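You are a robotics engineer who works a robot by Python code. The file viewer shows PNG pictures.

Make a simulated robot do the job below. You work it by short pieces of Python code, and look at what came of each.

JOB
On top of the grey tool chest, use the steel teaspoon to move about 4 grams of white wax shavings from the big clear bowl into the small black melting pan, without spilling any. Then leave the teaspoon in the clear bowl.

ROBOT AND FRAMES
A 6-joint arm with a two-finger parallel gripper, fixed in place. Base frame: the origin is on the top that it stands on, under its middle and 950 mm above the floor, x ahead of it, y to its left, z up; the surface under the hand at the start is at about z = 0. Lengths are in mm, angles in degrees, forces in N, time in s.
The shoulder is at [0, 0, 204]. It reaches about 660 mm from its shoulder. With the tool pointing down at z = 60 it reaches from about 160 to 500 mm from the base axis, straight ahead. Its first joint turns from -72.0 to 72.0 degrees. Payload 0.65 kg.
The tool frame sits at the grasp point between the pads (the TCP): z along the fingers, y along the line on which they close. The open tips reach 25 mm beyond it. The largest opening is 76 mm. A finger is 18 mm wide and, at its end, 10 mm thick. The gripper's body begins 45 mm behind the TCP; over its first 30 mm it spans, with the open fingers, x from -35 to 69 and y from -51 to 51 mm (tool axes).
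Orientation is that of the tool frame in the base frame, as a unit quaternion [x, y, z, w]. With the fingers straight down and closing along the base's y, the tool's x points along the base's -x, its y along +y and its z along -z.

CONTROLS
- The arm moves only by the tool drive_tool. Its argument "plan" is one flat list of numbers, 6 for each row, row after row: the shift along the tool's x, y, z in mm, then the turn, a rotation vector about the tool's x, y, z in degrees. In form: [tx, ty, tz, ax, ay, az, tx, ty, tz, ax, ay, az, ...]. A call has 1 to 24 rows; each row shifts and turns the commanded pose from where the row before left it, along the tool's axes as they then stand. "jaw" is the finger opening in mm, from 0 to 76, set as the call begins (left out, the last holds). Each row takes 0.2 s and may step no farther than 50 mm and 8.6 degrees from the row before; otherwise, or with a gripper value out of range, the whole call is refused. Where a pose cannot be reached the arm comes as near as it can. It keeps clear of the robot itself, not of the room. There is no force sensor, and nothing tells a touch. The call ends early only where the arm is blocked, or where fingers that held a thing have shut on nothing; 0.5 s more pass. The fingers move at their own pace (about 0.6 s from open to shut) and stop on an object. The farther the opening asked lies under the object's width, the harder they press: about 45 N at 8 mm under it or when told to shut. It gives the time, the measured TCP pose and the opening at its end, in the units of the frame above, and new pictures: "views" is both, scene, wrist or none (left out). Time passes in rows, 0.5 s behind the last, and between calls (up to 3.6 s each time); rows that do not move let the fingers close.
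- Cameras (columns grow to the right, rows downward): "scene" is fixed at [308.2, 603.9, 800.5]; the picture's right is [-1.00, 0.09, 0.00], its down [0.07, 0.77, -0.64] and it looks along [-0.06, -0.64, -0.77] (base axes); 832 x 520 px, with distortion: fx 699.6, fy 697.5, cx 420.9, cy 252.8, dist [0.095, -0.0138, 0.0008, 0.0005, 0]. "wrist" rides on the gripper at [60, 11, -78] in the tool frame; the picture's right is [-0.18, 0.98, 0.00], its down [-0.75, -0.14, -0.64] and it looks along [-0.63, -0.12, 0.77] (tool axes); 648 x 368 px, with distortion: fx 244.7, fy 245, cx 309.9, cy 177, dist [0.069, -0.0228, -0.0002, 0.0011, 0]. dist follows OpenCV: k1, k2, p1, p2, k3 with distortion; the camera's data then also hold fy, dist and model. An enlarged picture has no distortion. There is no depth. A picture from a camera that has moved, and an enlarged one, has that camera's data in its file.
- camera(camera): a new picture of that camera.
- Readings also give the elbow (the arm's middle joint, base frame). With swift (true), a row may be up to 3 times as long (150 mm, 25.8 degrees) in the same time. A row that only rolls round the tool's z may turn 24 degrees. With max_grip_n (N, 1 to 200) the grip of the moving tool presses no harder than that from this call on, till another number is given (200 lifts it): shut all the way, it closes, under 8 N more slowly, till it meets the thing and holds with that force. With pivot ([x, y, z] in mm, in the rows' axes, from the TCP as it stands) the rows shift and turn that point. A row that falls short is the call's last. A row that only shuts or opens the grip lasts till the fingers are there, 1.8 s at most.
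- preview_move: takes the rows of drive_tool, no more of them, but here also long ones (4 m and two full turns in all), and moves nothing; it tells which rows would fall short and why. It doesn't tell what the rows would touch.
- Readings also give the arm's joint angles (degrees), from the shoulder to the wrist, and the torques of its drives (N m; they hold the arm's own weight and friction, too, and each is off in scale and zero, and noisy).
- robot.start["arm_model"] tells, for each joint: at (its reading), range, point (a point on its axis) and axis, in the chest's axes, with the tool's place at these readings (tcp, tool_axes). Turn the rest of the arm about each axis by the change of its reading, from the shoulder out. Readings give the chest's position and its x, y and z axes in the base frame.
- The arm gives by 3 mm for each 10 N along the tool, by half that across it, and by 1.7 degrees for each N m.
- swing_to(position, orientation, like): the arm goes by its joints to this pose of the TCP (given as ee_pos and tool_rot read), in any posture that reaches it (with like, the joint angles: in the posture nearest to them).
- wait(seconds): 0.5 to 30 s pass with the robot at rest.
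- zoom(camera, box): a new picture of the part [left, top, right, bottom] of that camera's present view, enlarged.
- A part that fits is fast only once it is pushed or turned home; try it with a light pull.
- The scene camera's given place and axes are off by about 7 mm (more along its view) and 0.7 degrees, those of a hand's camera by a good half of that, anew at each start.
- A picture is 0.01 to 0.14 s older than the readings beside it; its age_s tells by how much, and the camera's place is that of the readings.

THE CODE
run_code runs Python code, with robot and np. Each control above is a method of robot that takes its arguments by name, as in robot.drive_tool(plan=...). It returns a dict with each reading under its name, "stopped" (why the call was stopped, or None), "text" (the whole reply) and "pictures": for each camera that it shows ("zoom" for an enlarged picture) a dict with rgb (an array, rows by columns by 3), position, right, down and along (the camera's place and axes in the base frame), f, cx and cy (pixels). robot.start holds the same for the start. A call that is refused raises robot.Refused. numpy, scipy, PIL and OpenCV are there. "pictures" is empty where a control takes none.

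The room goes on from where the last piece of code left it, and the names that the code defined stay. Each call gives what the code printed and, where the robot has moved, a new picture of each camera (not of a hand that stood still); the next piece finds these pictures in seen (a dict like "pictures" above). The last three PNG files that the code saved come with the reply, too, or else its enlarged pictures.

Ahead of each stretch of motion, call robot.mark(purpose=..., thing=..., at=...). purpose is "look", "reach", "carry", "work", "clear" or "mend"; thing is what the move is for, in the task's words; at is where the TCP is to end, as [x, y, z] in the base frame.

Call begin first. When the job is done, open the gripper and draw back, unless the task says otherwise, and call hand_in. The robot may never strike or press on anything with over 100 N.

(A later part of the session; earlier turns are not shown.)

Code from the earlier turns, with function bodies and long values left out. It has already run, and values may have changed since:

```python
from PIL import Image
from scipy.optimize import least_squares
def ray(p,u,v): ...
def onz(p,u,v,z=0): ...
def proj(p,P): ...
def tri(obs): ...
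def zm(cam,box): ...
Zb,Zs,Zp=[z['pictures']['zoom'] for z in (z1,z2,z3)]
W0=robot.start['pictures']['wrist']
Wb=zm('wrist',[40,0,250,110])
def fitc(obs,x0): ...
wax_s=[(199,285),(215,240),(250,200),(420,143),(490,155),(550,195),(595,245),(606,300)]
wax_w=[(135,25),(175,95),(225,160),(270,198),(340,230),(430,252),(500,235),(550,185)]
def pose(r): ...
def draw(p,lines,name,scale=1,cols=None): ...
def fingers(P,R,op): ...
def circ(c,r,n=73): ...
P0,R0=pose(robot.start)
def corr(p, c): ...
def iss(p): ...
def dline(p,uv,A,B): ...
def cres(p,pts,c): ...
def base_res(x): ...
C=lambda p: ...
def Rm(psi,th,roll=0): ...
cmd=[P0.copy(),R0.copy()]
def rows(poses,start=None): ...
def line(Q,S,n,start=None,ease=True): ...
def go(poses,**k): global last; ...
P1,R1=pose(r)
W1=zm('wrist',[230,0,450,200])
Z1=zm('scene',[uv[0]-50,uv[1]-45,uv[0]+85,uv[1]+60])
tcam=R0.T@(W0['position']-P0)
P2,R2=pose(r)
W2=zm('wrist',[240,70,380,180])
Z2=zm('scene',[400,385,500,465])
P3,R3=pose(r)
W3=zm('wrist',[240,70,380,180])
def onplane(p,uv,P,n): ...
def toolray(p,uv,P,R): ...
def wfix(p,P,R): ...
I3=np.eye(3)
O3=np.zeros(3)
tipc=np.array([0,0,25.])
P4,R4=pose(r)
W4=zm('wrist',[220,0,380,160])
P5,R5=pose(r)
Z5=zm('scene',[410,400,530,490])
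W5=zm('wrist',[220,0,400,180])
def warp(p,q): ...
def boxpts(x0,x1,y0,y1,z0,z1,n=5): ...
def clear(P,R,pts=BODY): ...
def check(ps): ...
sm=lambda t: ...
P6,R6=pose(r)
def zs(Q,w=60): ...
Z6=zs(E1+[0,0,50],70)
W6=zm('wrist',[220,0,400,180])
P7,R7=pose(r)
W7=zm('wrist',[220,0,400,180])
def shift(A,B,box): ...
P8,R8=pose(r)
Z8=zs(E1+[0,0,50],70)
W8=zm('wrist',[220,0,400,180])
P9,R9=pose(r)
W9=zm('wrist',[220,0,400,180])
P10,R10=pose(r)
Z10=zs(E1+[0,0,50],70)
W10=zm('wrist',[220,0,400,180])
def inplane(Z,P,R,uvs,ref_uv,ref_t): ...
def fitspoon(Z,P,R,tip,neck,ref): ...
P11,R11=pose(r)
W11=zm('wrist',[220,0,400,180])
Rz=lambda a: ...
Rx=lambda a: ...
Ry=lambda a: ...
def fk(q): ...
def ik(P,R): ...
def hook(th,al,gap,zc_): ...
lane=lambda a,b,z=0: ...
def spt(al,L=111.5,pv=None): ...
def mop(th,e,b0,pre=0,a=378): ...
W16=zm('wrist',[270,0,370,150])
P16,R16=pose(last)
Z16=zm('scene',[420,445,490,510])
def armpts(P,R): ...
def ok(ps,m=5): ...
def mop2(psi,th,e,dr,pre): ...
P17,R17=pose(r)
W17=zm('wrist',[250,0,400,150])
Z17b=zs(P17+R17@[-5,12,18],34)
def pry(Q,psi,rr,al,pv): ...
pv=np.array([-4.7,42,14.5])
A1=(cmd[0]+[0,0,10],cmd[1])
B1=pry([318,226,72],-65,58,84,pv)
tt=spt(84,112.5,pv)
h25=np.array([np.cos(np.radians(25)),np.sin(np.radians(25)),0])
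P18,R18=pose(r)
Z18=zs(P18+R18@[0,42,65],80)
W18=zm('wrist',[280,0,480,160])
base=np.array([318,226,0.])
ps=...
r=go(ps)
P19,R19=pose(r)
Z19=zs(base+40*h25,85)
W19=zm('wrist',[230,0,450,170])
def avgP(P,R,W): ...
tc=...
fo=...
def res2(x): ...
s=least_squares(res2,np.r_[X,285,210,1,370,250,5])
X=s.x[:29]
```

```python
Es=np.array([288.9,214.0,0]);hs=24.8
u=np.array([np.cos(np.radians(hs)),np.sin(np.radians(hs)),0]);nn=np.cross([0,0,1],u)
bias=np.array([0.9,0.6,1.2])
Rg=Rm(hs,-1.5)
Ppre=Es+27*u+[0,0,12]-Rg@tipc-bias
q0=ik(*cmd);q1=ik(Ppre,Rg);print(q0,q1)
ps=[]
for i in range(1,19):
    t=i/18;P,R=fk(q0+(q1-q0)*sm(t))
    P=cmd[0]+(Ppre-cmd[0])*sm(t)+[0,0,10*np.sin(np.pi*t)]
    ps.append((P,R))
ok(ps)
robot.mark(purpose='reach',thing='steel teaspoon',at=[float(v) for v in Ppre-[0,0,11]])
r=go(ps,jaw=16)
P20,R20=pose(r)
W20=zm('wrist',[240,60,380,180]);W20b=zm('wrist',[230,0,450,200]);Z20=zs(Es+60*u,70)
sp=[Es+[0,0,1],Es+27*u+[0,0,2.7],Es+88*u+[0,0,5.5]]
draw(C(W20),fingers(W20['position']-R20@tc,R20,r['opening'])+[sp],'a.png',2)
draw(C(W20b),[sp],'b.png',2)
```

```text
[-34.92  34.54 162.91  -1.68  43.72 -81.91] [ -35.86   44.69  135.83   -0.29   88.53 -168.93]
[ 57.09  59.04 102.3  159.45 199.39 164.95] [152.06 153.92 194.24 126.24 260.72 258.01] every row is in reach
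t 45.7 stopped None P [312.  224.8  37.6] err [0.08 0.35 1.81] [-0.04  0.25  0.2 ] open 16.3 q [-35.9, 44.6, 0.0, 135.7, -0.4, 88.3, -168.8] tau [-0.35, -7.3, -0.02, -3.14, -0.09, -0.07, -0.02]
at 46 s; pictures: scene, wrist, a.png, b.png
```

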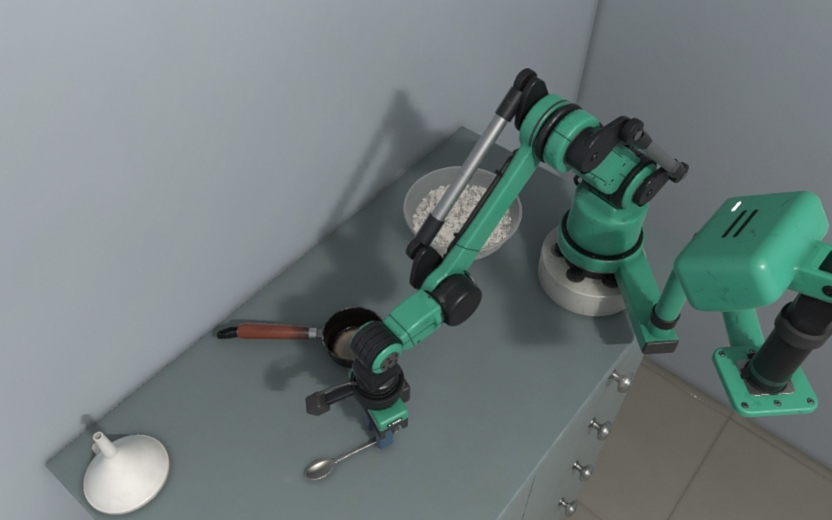

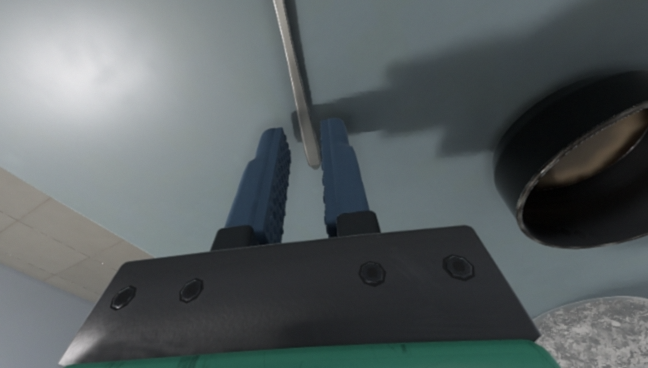

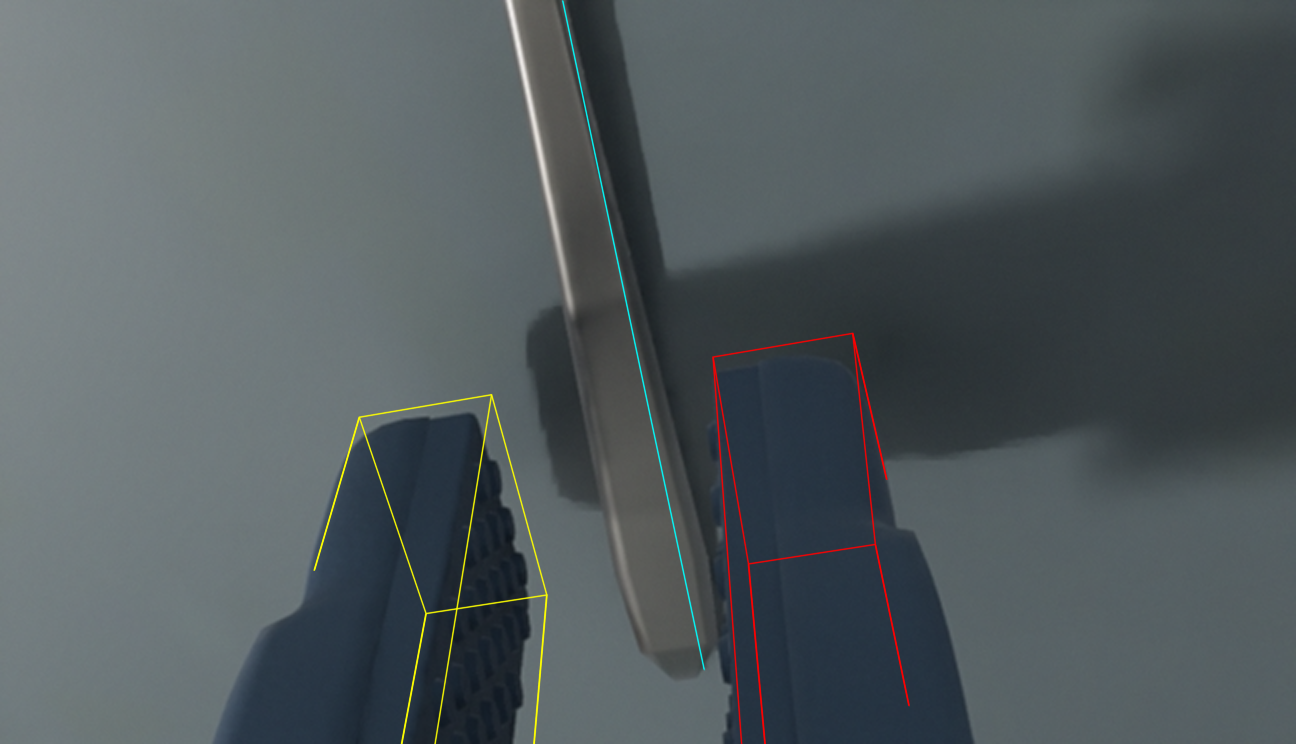

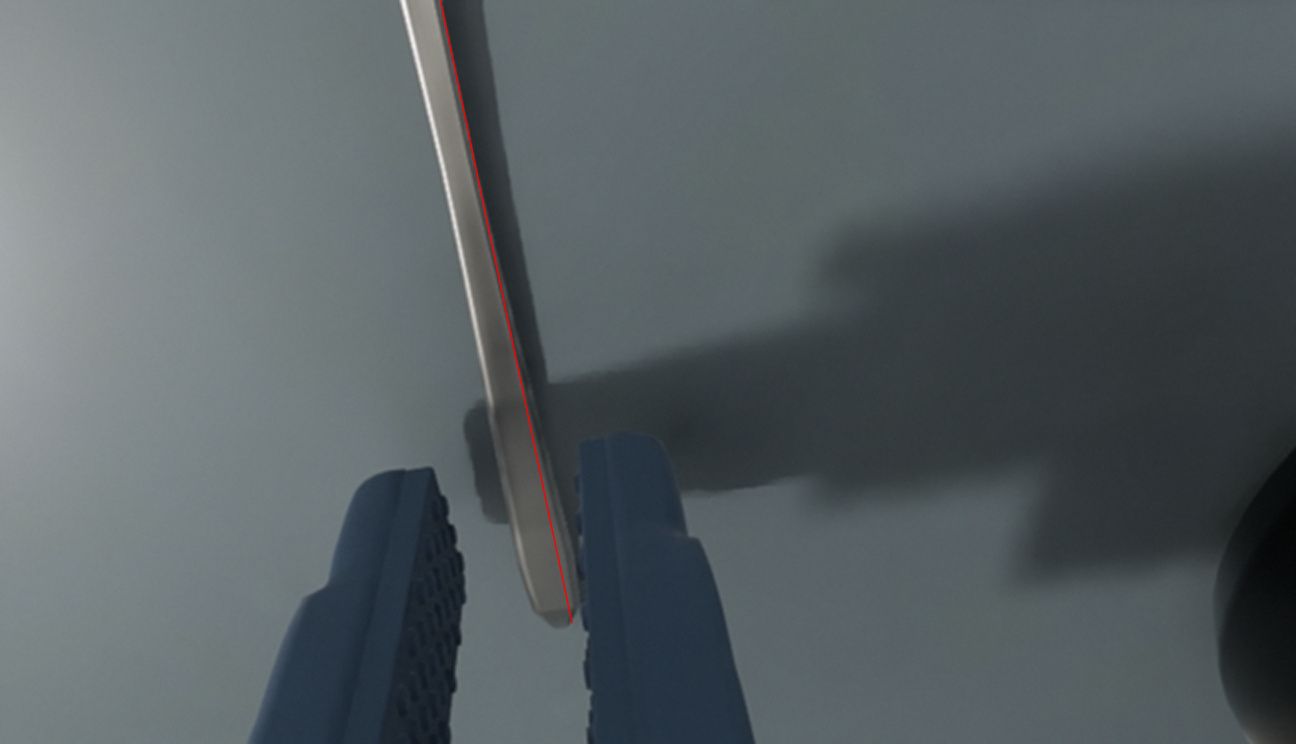

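```python
wt=wfix(W20,O3,I3)
A_=onplane(wt,(473/2,414/2),np.array([0,0,24.7]),I3[2]);B_=onplane(wt,(714/2,374/2),np.array([0,0,24.7]),I3[2]);print(A_,B_)
mid=(A_+B_)/2-[8.7,0,24.7]
pts=[]
for W,a,b,z in [(W20,(641,652),(718,642),1),(W20,(616,572),(707,558),1.5),(W20,(566,315),(640,305),2.6),(W20,(506,3),(566,-4),3.8),(W20b,(402,3),(445,-2),5)]:
    wt=wfix(W,O3,I3);n=R20.T@[0,0,1];p0=-n*(37.3-z)
    A_,B_=[onplane(wt,np.array(k)/2,p0,n)-mid for k in (a,b)];print((A_+B_)/2,abs(A_-B_)[1]);pts.append((A_+B_)/2)
pts=np.array(pts);k_=np.polyfit(pts[:,0],pts[:,1],1);print('yaw',np.degrees(k_[0]),'y0',k_[1])
assert abs(k_[1])<3 and abs(k_[0])<0.05
Rg=Rm(hs-np.degrees(k_[0]),-1.5)
T_=cmd[0]+cmd[1]@np.array([0,k_[1],25]);T_[2]=-1.7
Pg=T_-Rg@tipc
robot.mark(purpose='reach',thing='steel teaspoon',at=[float(v) for v in Pg])
tau20=np.array(last['joint torques'])
r=go(line(Pg,Rg,5),jaw=13);print(np.array(r['joint torques'])-tau20)
P21,R21=pose(r)
W21=zm('wrist',[260,90,360,185]);draw(W21,[],'a.png',2)
Z21=zs(Es+30*u,34)
draw(Z21,[],'b.png',1.5)
```

```text
[ 7.78 -8.92 24.7 ] [ 7.7   8.94 24.7 ]
[-23.15   1.09  35.58] 7.078714799113939
[-13.91   1.09  35.36] 8.0484238547578
[10.31  0.89 35.  ] 5.767484258821707
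[33.17  1.   34.5 ] 4.077751437222702
[53.16  1.14 33.91] 4.20675956167857
yaw 0.005220567379164067 y0 1.0424508402403012
t 46.9 stopped None P [312.6 224.8  25.6] err [0.25 1.3  2.31] [-0.04  0.25  0.2 ] open 13.5 q [-35.8, 47.1, 0.0, 138.1, -0.4, 88.3, -168.9] tau [-0.5, -7.92, 0.0, -3.01, -0.02, 0.04, -0.01]
[-0.15 -0.62  0.02  0.13  0.07  0.11  0.01]
at 47 s; pictures: scene, wrist, a.png, b.png
```

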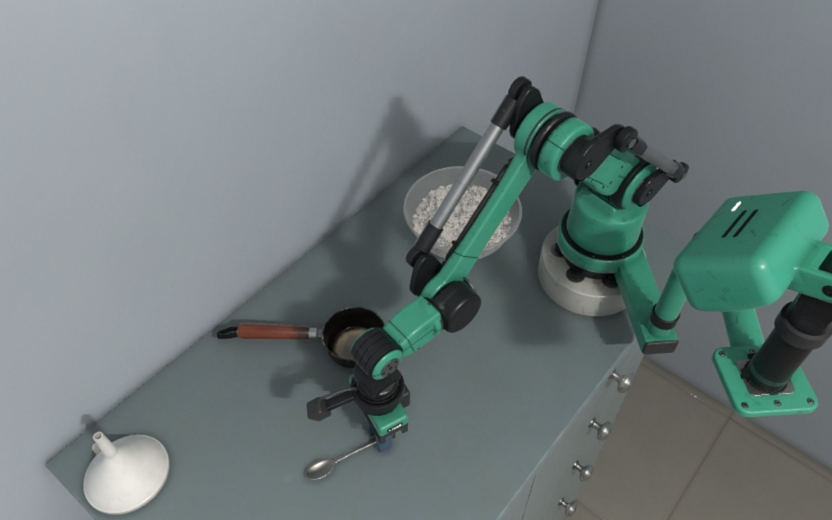

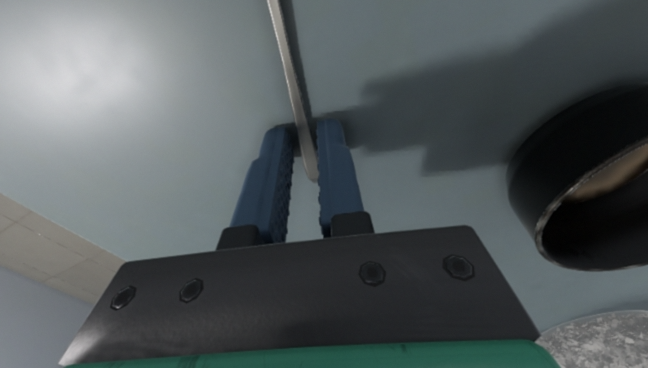

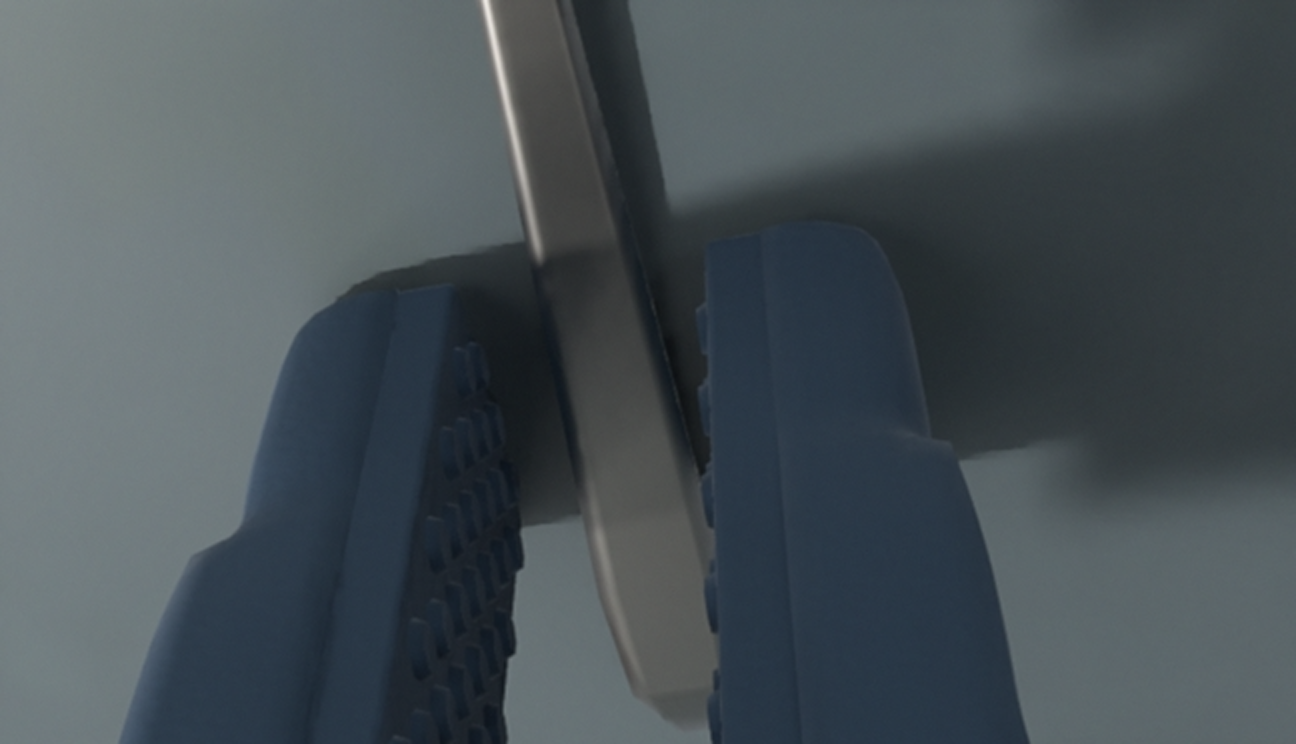

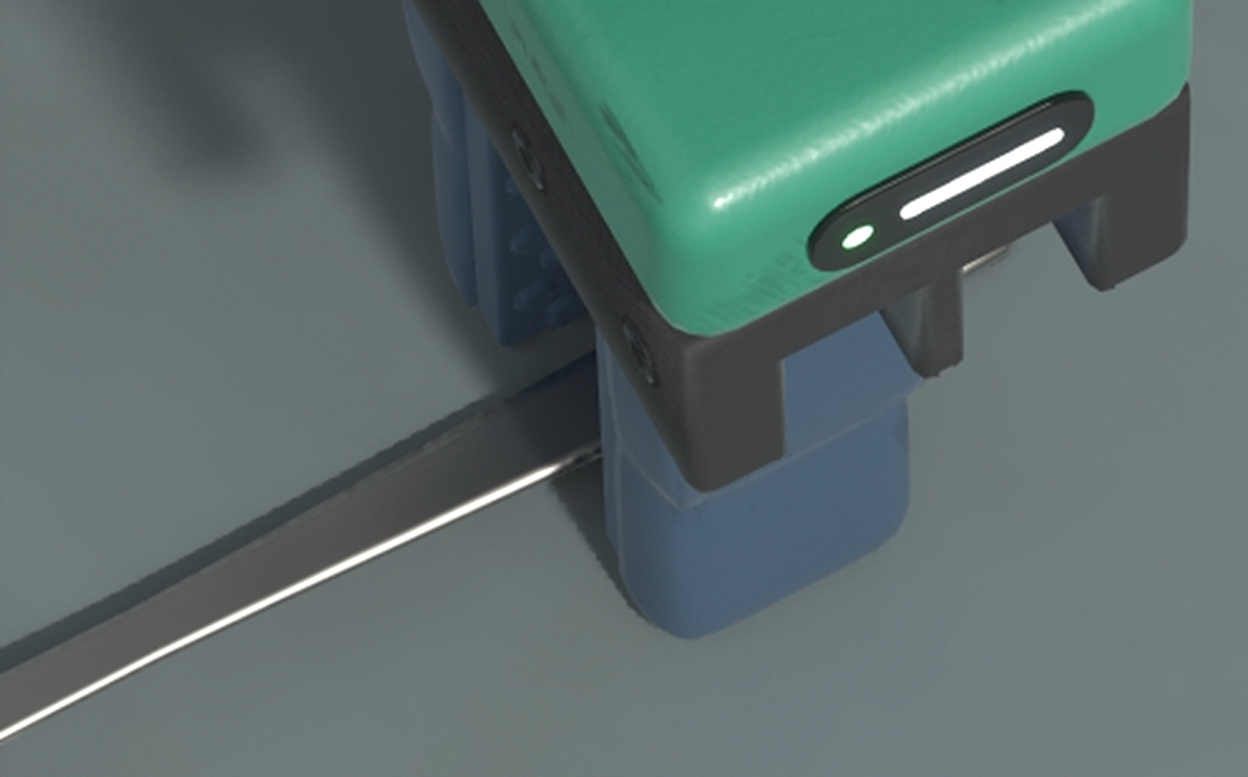

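```python
tau21=np.array(last['joint torques'])
Q=cmd[0]+[0,0,-1.4]+cmd[1]@np.array([0,0.5,0])
robot.mark(purpose='reach',thing='steel teaspoon',at=[float(v) for v in Q])
r=go([(Q,cmd[1])]);print(np.array(r['joint torques'])-tau21)
W22=zm('wrist',[260,90,360,185]);draw(W22,[],'a.png',2)
Z22=zs(Es+30*u,34);print('finger shift px',shift(Z21,Z22,(400,330,640,440)),Z22['f']/880)
```

```text
t 47.4 stopped None P [312.6 224.8  25.6] err [0.04 1.75 3.71] [-0.03  0.25  0.08] open 13.5 q [-35.8, 47.1, 0.0, 138.2, -0.3, 88.2, -168.9] tau [0.97, -7.56, 0.01, -1.83, -0.56, 0.54, -0.06]
[ 1.47  0.36  0.01  1.18 -0.54  0.5  -0.05]
finger shift px [0.02 0.17] 9.785454545454547
at 47 s; pictures: scene, wrist, a.png
```

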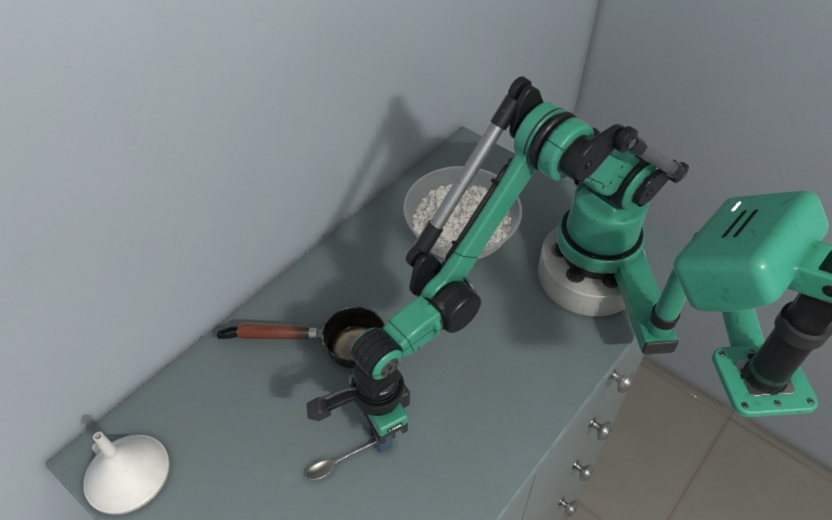

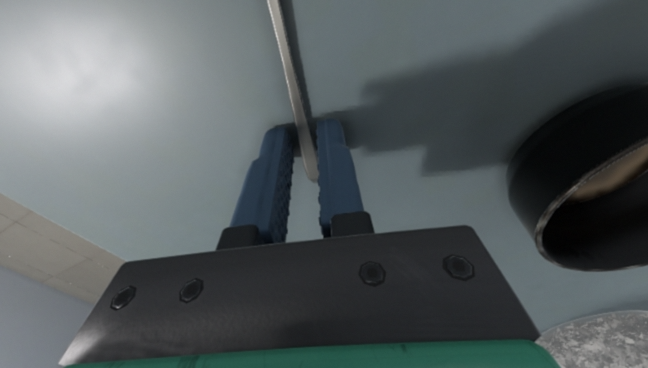

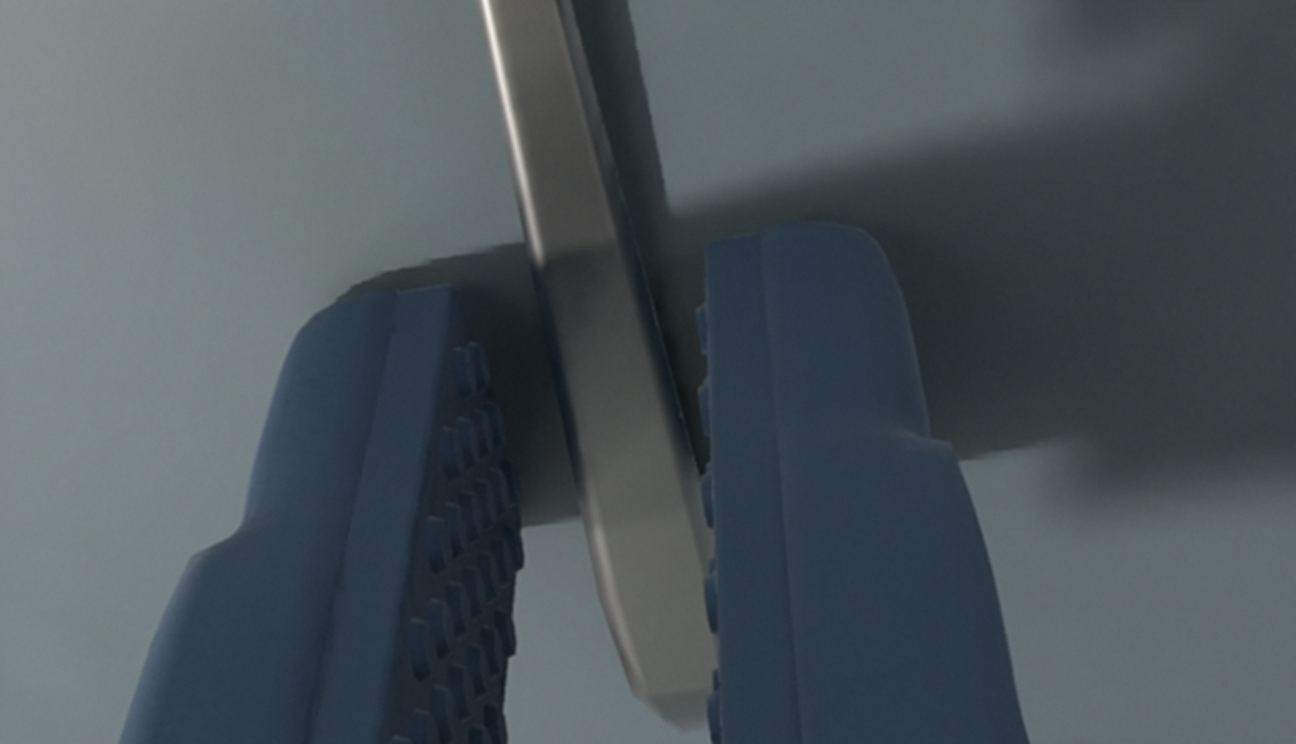

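```python
Q=cmd[0]+[0,0,1.25]
robot.mark(purpose='reach',thing='steel teaspoon',at=[float(v) for v in Q])
r=go([(Q,cmd[1])]*4,jaw=4.5,max_grip_n=6);print(np.array(r['joint torques'])-tau21)
W23=zm('wrist',[260,90,360,185]);draw(W23,[],'a.png',2)
Z23=zs(Es+60*u,70);draw(Z23,[],'b.png')
```

```text
t 48.2 stopped None P [313.4 222.8  25.5] err [ 0.84 -0.25  2.36] [0.08 0.28 0.09] open 6.4 q [-35.6, 47.0, 0.0, 138.3, -0.3, 88.2, -169.1] tau [-0.73, -6.75, 0.03, -2.8, 0.01, -0.03, 0.0]
[-0.23  1.17  0.03  0.21  0.03 -0.07  0.01]
at 48 s; pictures: scene, wrist, a.png, b.png
```

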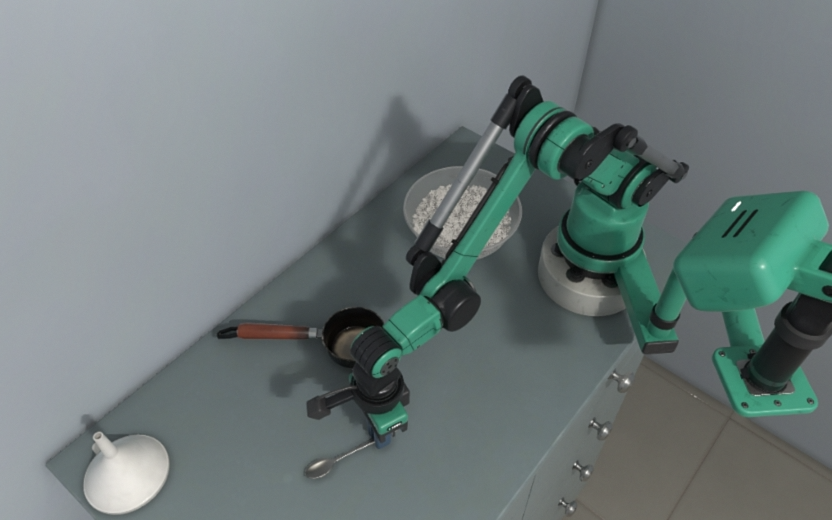

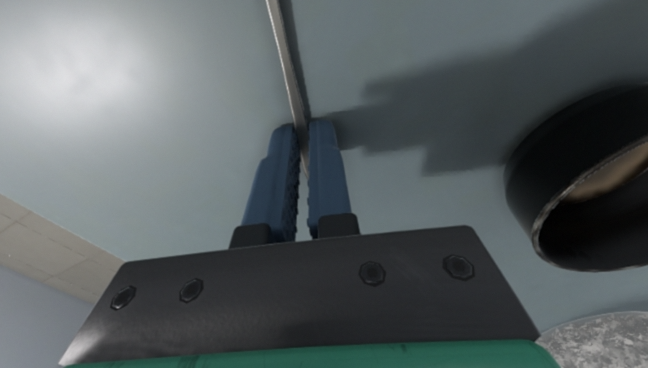

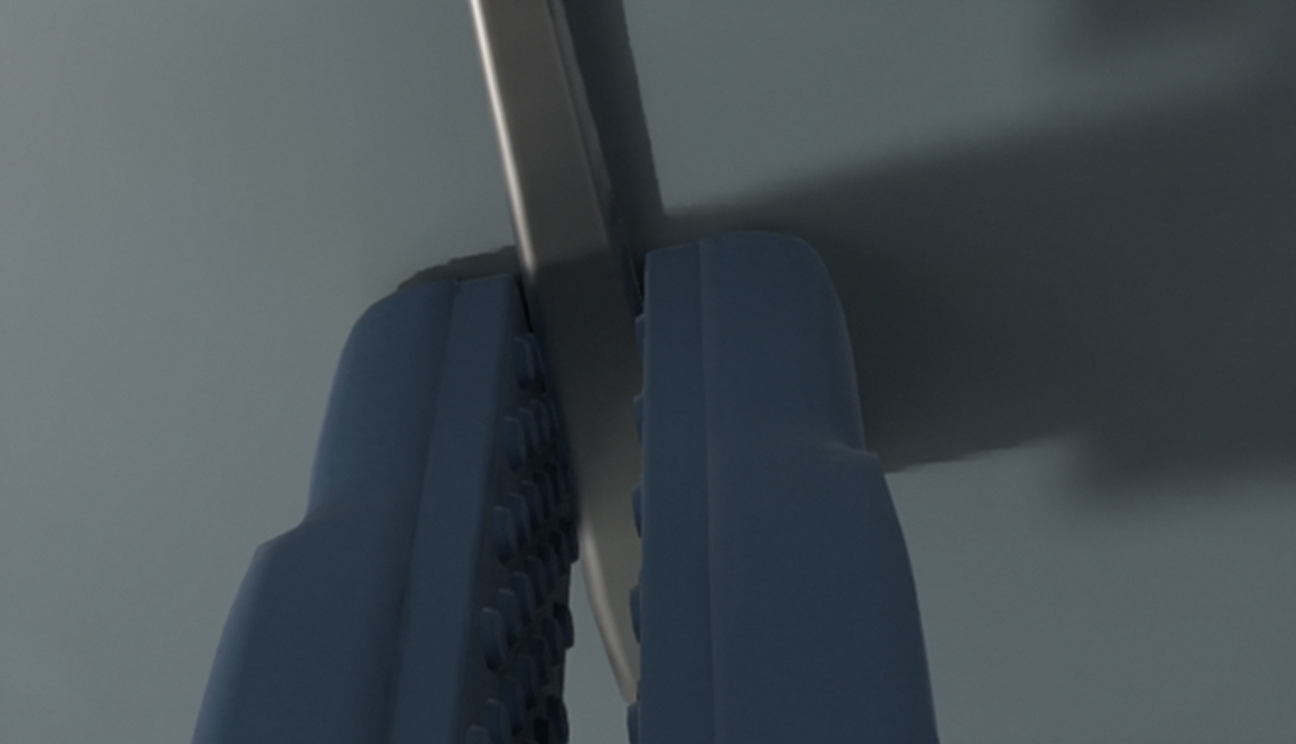

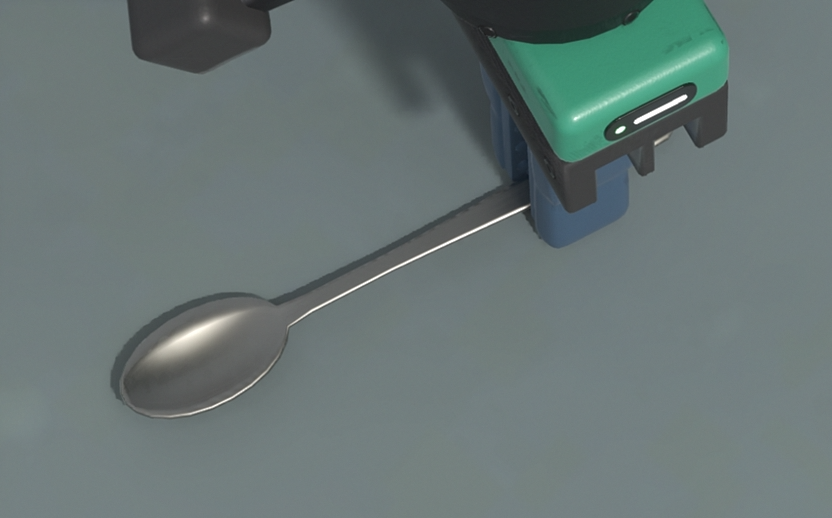

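```python
P23,R23=pose(last);W23b=zm('wrist',[240,0,360,150])
P23a=avgP(P23,R23,W23)
print('tip in tool',R23.T@(onz(C(Z23),124,397,6.3)-P23a),'neck',R23.T@(onz(C(Z23),283,315,5.3)-P23a))
robot.mark(purpose='carry',thing='steel teaspoon',at=[235,-60,125])
r=go(line(cmd[0]+[0,0,22],cmd[1],4))
P24,R24=pose(r)
W24=zm('wrist',[240,0,360,150]);Z24=zs(Es+60*u,70)
Image.fromarray(np.hstack([W23b['rgb'][:,200:450],W24['rgb'][:,200:450]])).resize((1250,930),Image.BICUBIC).save('a.png');draw(Z24,[],'b.png')
```

```text
tip in tool [96.13 -0.25 21.95] neck [61.88 -0.09 21.89]
t 49.3 stopped None P [312.8 225.   45.6] err [0.24 1.95 0.46] [0.08 0.28 0.09] open 6.3 q [-35.6, 42.7, 0.0, 134.0, -0.2, 88.2, -169.1] tau [-0.36, -7.69, 0.02, -3.29, -0.06, -0.06, -0.03]
at 49 s; pictures: scene, wrist, a.png, b.png
```

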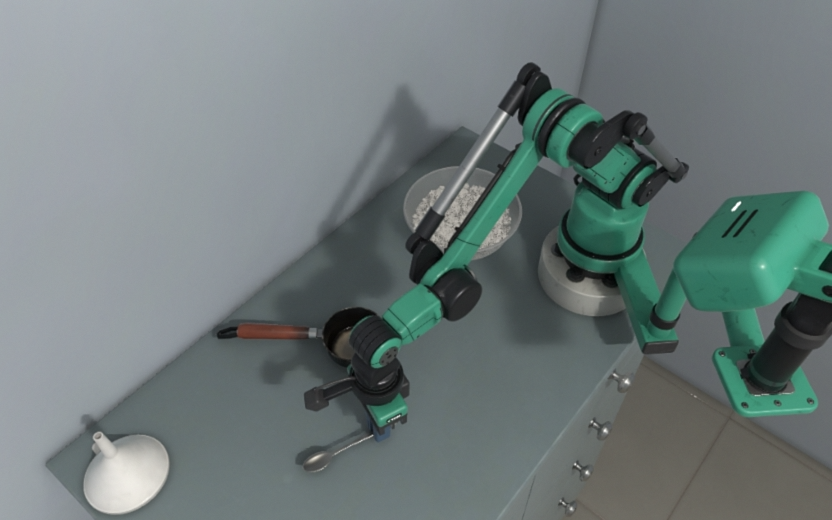

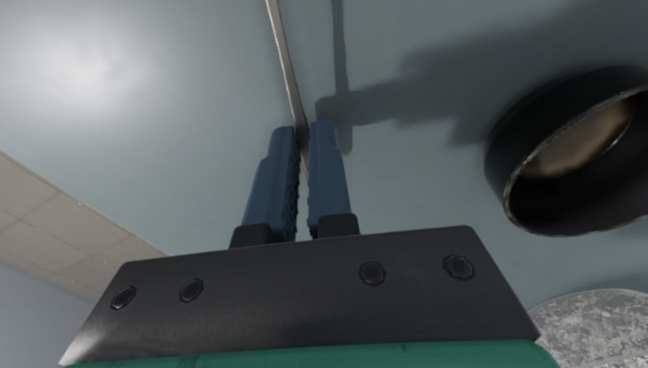

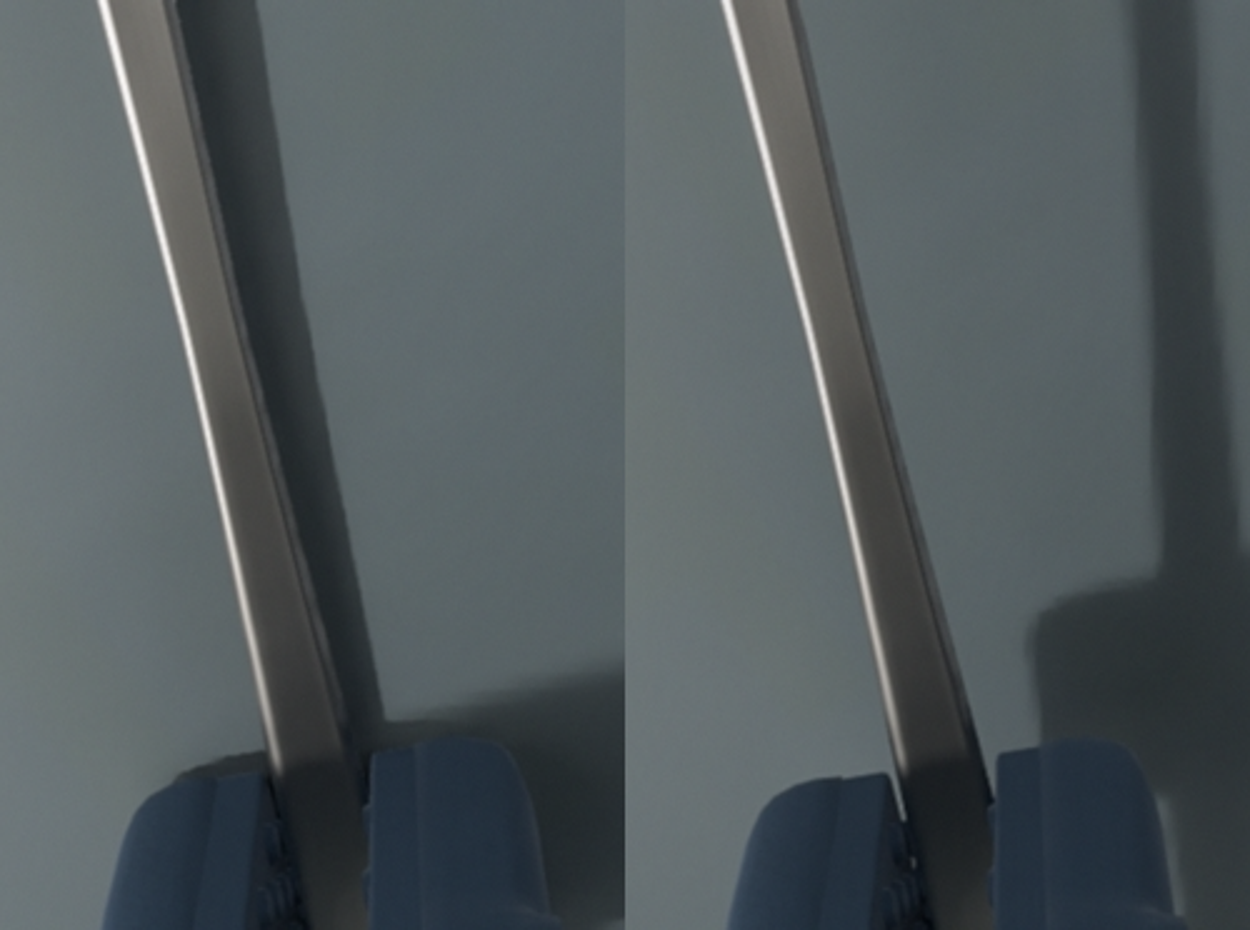

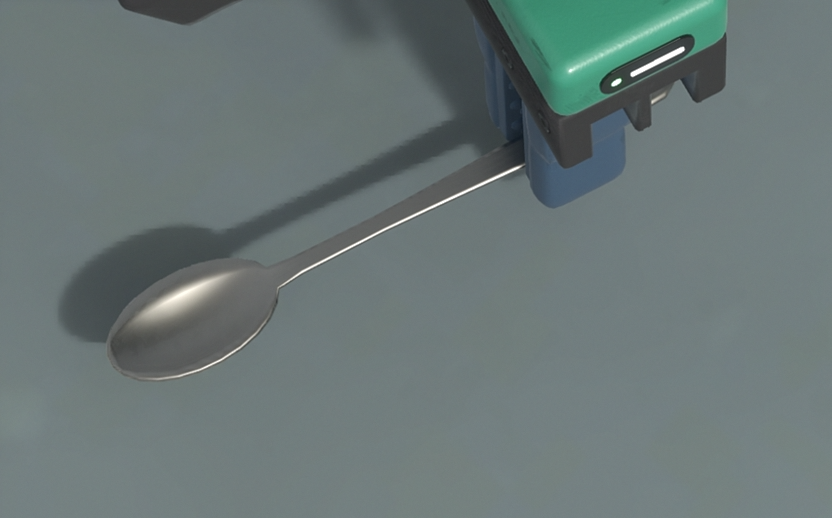

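```python
PAN=np.array([338.5,92.8]);BOWL=np.array([173.0,-95.3])
Sc=np.array([79,0,21.5])
SP=np.array([[-27,0,23],[-27,0,25],[-15,0,25],[-9,13,25],[-9,-13,25],[9,13,25],[9,-13,25],[20,0,24],[35,0,24],[50,0,24],[62,0,24],[79,0,27],[79,10.5,22],[79,-10.5,22],[96,0,22]],float)
def spose(c,psi,pitch,roll=0):
    R=Rm(psi,pitch+1,roll);return np.array(c,float)-R@Sc-[0.8,0.6,0.9],R
def bw(t,z,pitch,psi=207,side=0,roll=0):
    a=np.radians(psi);return spose([BOWL[0]+t*np.cos(a)-side*np.sin(a),BOWL[1]+t*np.sin(a)+side*np.cos(a),z],psi,pitch,roll)
from scipy.interpolate import PchipInterpolator as Pch
def spl(keys,n=None):
    k=np.array(keys,float);f=Pch(k[:,0],k[:,1:]);return f(np.arange(1,int(k[-1,0])+1))
def steps(ps):
    a=np.array(rows(ps)).reshape(-1,6);return np.linalg.norm(a[:,:3],axis=1).round(0),np.linalg.norm(a[:,3:],axis=1).round(1)
Pe,Re=bw(-32,58,38)
k=spl([[0,*cmd[0],24.8,-1.5],[4,312,205,85,-3,0],[12,288,70,128,-69,3],[19,228,-42,142,-125,22],[22,213,-70,138,-145,34],[24,*Pe,-153,39]])
ps=[(a[:3],Rm(a[3],a[4])) for a in k]
print(Pe,steps(ps));print(np.min([clear(*p,SP) for p in ps],0));print(ik(*ps[-1]))
print(np.array([ik(*p) for p in ps]).round(0))
```

```text
[243.36 -59.64 123.52] (array([11., 11., 11., 10., 12., 15., 18., 20., 21., 21., 20., 18., 18., 19., 20., 20., 19., 17., 15., 14., 13.,  6., 11., 24.]), array([6.6, 6.8, 7.1, 7.3, 7.7, 8. , 8.3, 8.4, 8.5, 8.5, 8.4, 8.3, 8.3, 8.5, 8.7, 8.7, 8.7, 8.5, 8.1, 8.3, 8.2, 6.9, 5.3, 4.1]))
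[ 30.96  42.52  45.03  28.81  95.22 147.28]
[ 35.47 -16.2  135.45  35.68  73.09 -67.95]
[[ -35.   41.  132.   -0.   89. -163.]
 [ -35.   38.  129.   -0.   89. -156.]
 [ -34.   36.  128.   -0.   90. -150.]
 [ -33.   34.  126.    0.   90. -144.]
 [ -32.   32.  125.    0.   90. -137.]
 [ -30.   29.  125.    0.   90. -131.]
 [ -28.   25.  124.    1.   91. -125.]
 [ -25.   22.  124.    1.   91. -119.]
 [ -22.   18.  124.    1.   91. -114.]
 [ -19.   15.  123.    2.   91. -109.]
 [ -15.   11.  123.    2.   91. -104.]
 [ -12.    8.  122.    3.   90.  -99.]
 [  -8.    5.  122.    4.   90.  -95.]
 [  -4.    2.  121.    6.   90.  -91.]
 [   1.   -3.  121.    9.   90.  -88.]
 [   7.   -7.  120.   12.   89.  -86.]
 [  14.  -11.  120.   15.   88.  -84.]
 [  20.  -15.  119.   18.   88.  -83.]
 [  26.  -18.  119.   22.   87.  -81.]
 [  32.  -20.  120.   26.   86.  -81.]
 [  38.  -23.  121.   30.   84.  -80.]
 [  42.  -25.  123.   33.   83.  -79.]
 [  41.  -23.  127.   35.   79.  -75.]
 [  35.  -16.  135.   36.   73.  -68.]]
at 49 s; pictures: none, as the robot has not moved
```

```python
k=spl([[0,*cmd[0],24.8,-1.5],[4,312,205,85,-4,0],[12,290,80,130,-69,4],[19,254,-30,144,-123,23],[22,246,-54,135,-143.5,34],[24,*Pe,-153,39]])
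ps=[(a[:3],Rm(a[3],a[4])) for a in k]
print(steps(ps));c=np.min([clear(*p,SP) for p in ps],0);print(c);assert c.min()>12
ok(ps)
robot.mark(purpose='carry',thing='steel teaspoon',at=[float(v) for v in Pe])
r=go(ps)
P25,R25=pose(r)
Z25=zm('scene',[385,150,535,270]);W25=zm('wrist',[100,0,520,240])
draw(C(Z25),[circ([*BOWL,58],86.8),circ([*BOWL,35],72),[P25+R25@[96,0,21.3]]],'a.png',1.5)
draw(C(W25),[circ([*BOWL,58],86.8)[[*range(60,73),*range(0,24)]],circ([*BOWL,35],72)[[*range(60,73),*range(0,24)]]],'b.png',2)
```

```text
(array([11., 11., 11., 10., 11., 14., 17., 18., 19., 20., 19., 17., 17., 18., 19., 18., 17., 15., 12., 10.,  9.,  7.,  6.,  7.]), array([7. , 7.1, 7.3, 7.5, 7.7, 8. , 8.2, 8.3, 8.3, 8.3, 8.2, 8.1, 8. , 8.2, 8.3, 8.4, 8.4, 8.2, 8. , 8.1, 8.1, 7.1, 5.8, 4.9]))
[ 30.86  43.2   46.8   28.81 100.13 147.12]
[100.66  74.88 109.63  89.87  75.12 164.34] [195.51 172.33 208.46 167.85 133.56 257.36] every row is in reach
t 54.5 stopped None P [243.5 -59.  123.2] err [ 0.14  0.64 -0.32] [-0.08 -0.2   0.02] open 6.3 q [35.4, -15.6, 0.0, 136.2, 35.9, 73.2, -67.9] tau [-0.19, -2.06, -0.02, -3.6, 0.33, -0.06, -0.06]
at 55 s; pictures: scene, wrist, a.png, b.png
```

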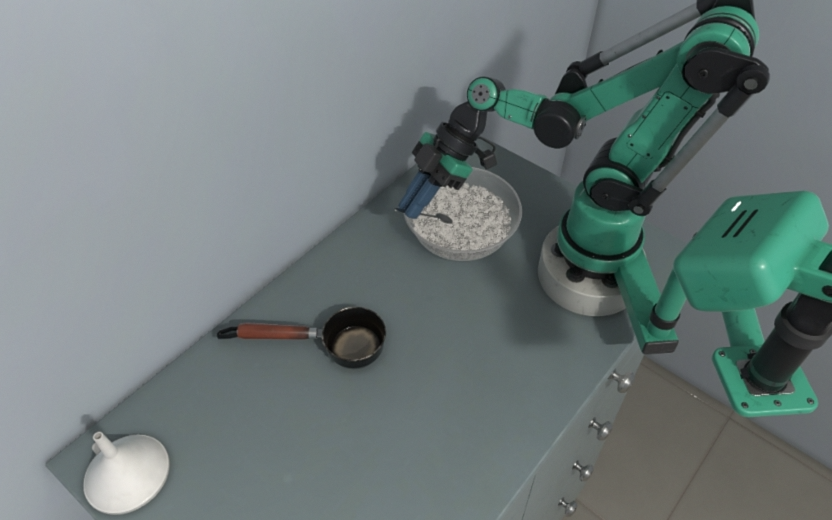

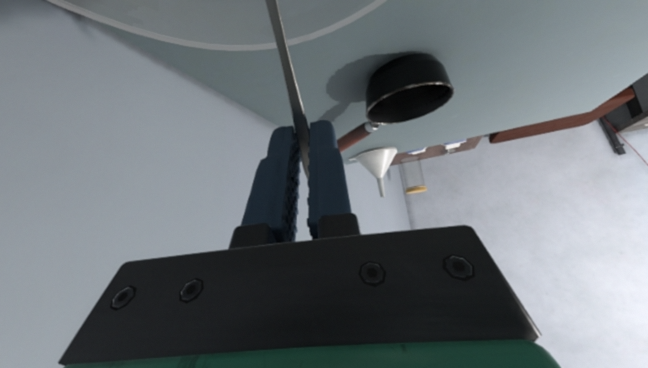

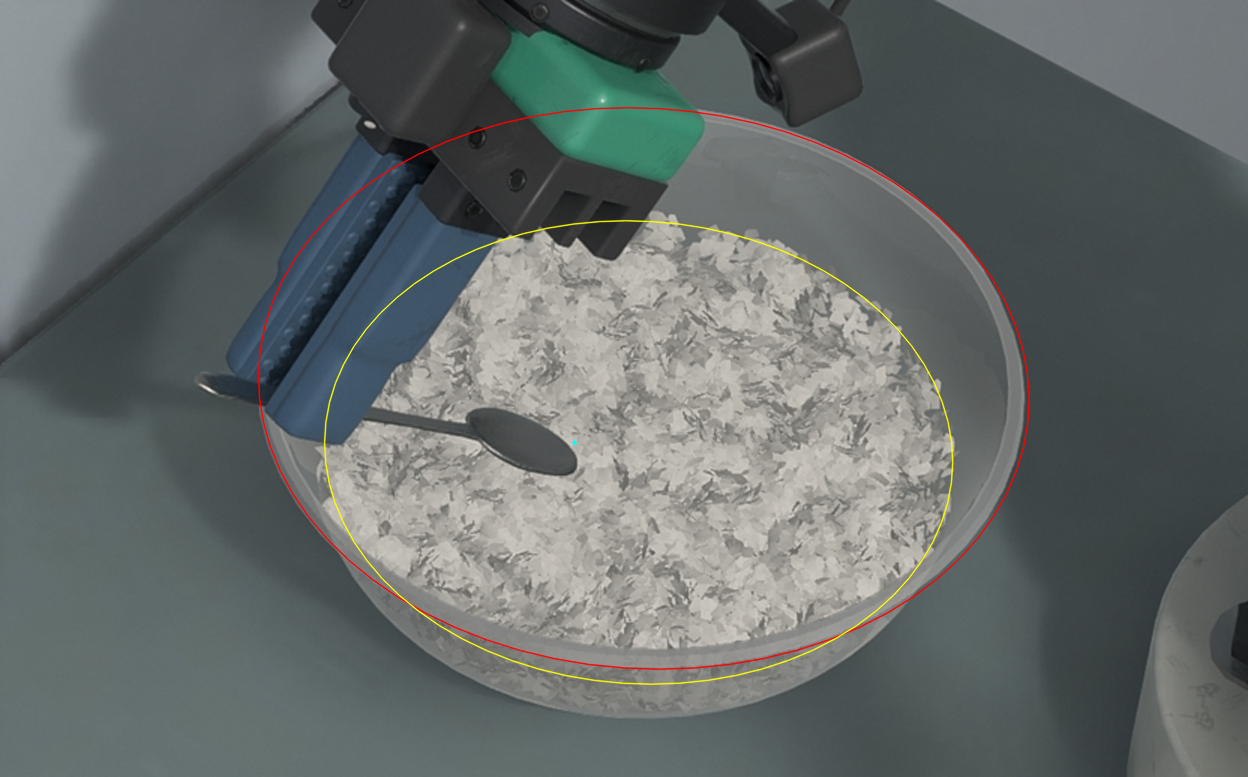

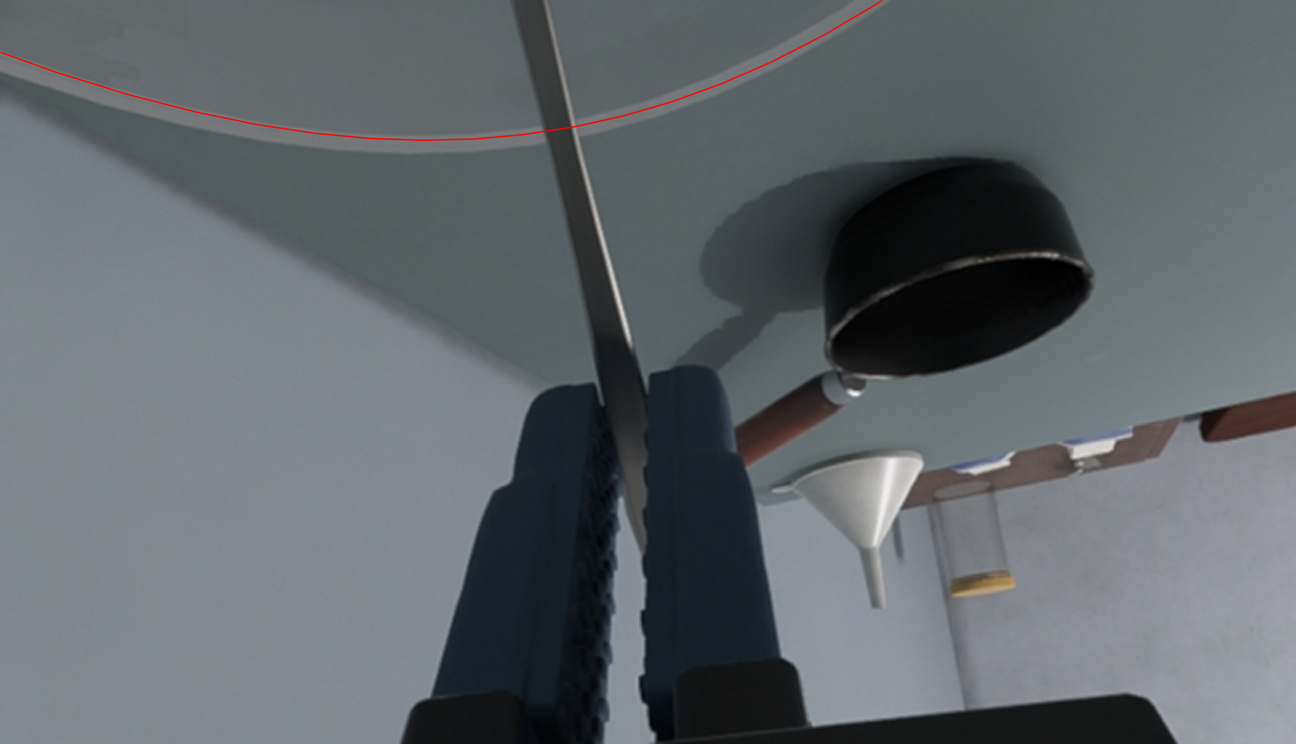

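```python
def spoonlines(P,R,dp=0,dr=0,dy=0):
    t=np.linspace(0,2*np.pi,41)
    L=[np.stack([79+17*np.cos(t),10.3*np.sin(t),21.5-0.3*np.cos(t)],1),np.array([[-27,0,23.7],[62,0,22]])]
    g=np.array([0,0,23.2]);M=Rz(dy)@Ry(-dp)@Rx(dr)
    return [P+((l-g)@M.T+g)@R.T for l in L]
W25b=zm('wrist',[240,0,360,150])
Image.fromarray(np.hstack([W24['rgb'][:,200:450],W25b['rgb'][:,200:450]])).resize((1250,930),Image.BICUBIC).point(lambda v:int(255*(v/255)**0.6)).save('a.png')
Z25b=zm('scene',[388,185,462,235]);Pa=avgP(P25,R25,W25)
draw(C(Z25b),fingers(Pa,R25,6.5)+spoonlines(Pa,R25),'b.png',1.5)
draw(C(Z24),fingers(avgP(P24,R24,W24),R24,6.5)+spoonlines(avgP(P24,R24,W24),R24),'c.png',1.5)
```

```text
at 55 s; pictures: a.png, b.png, c.png
```

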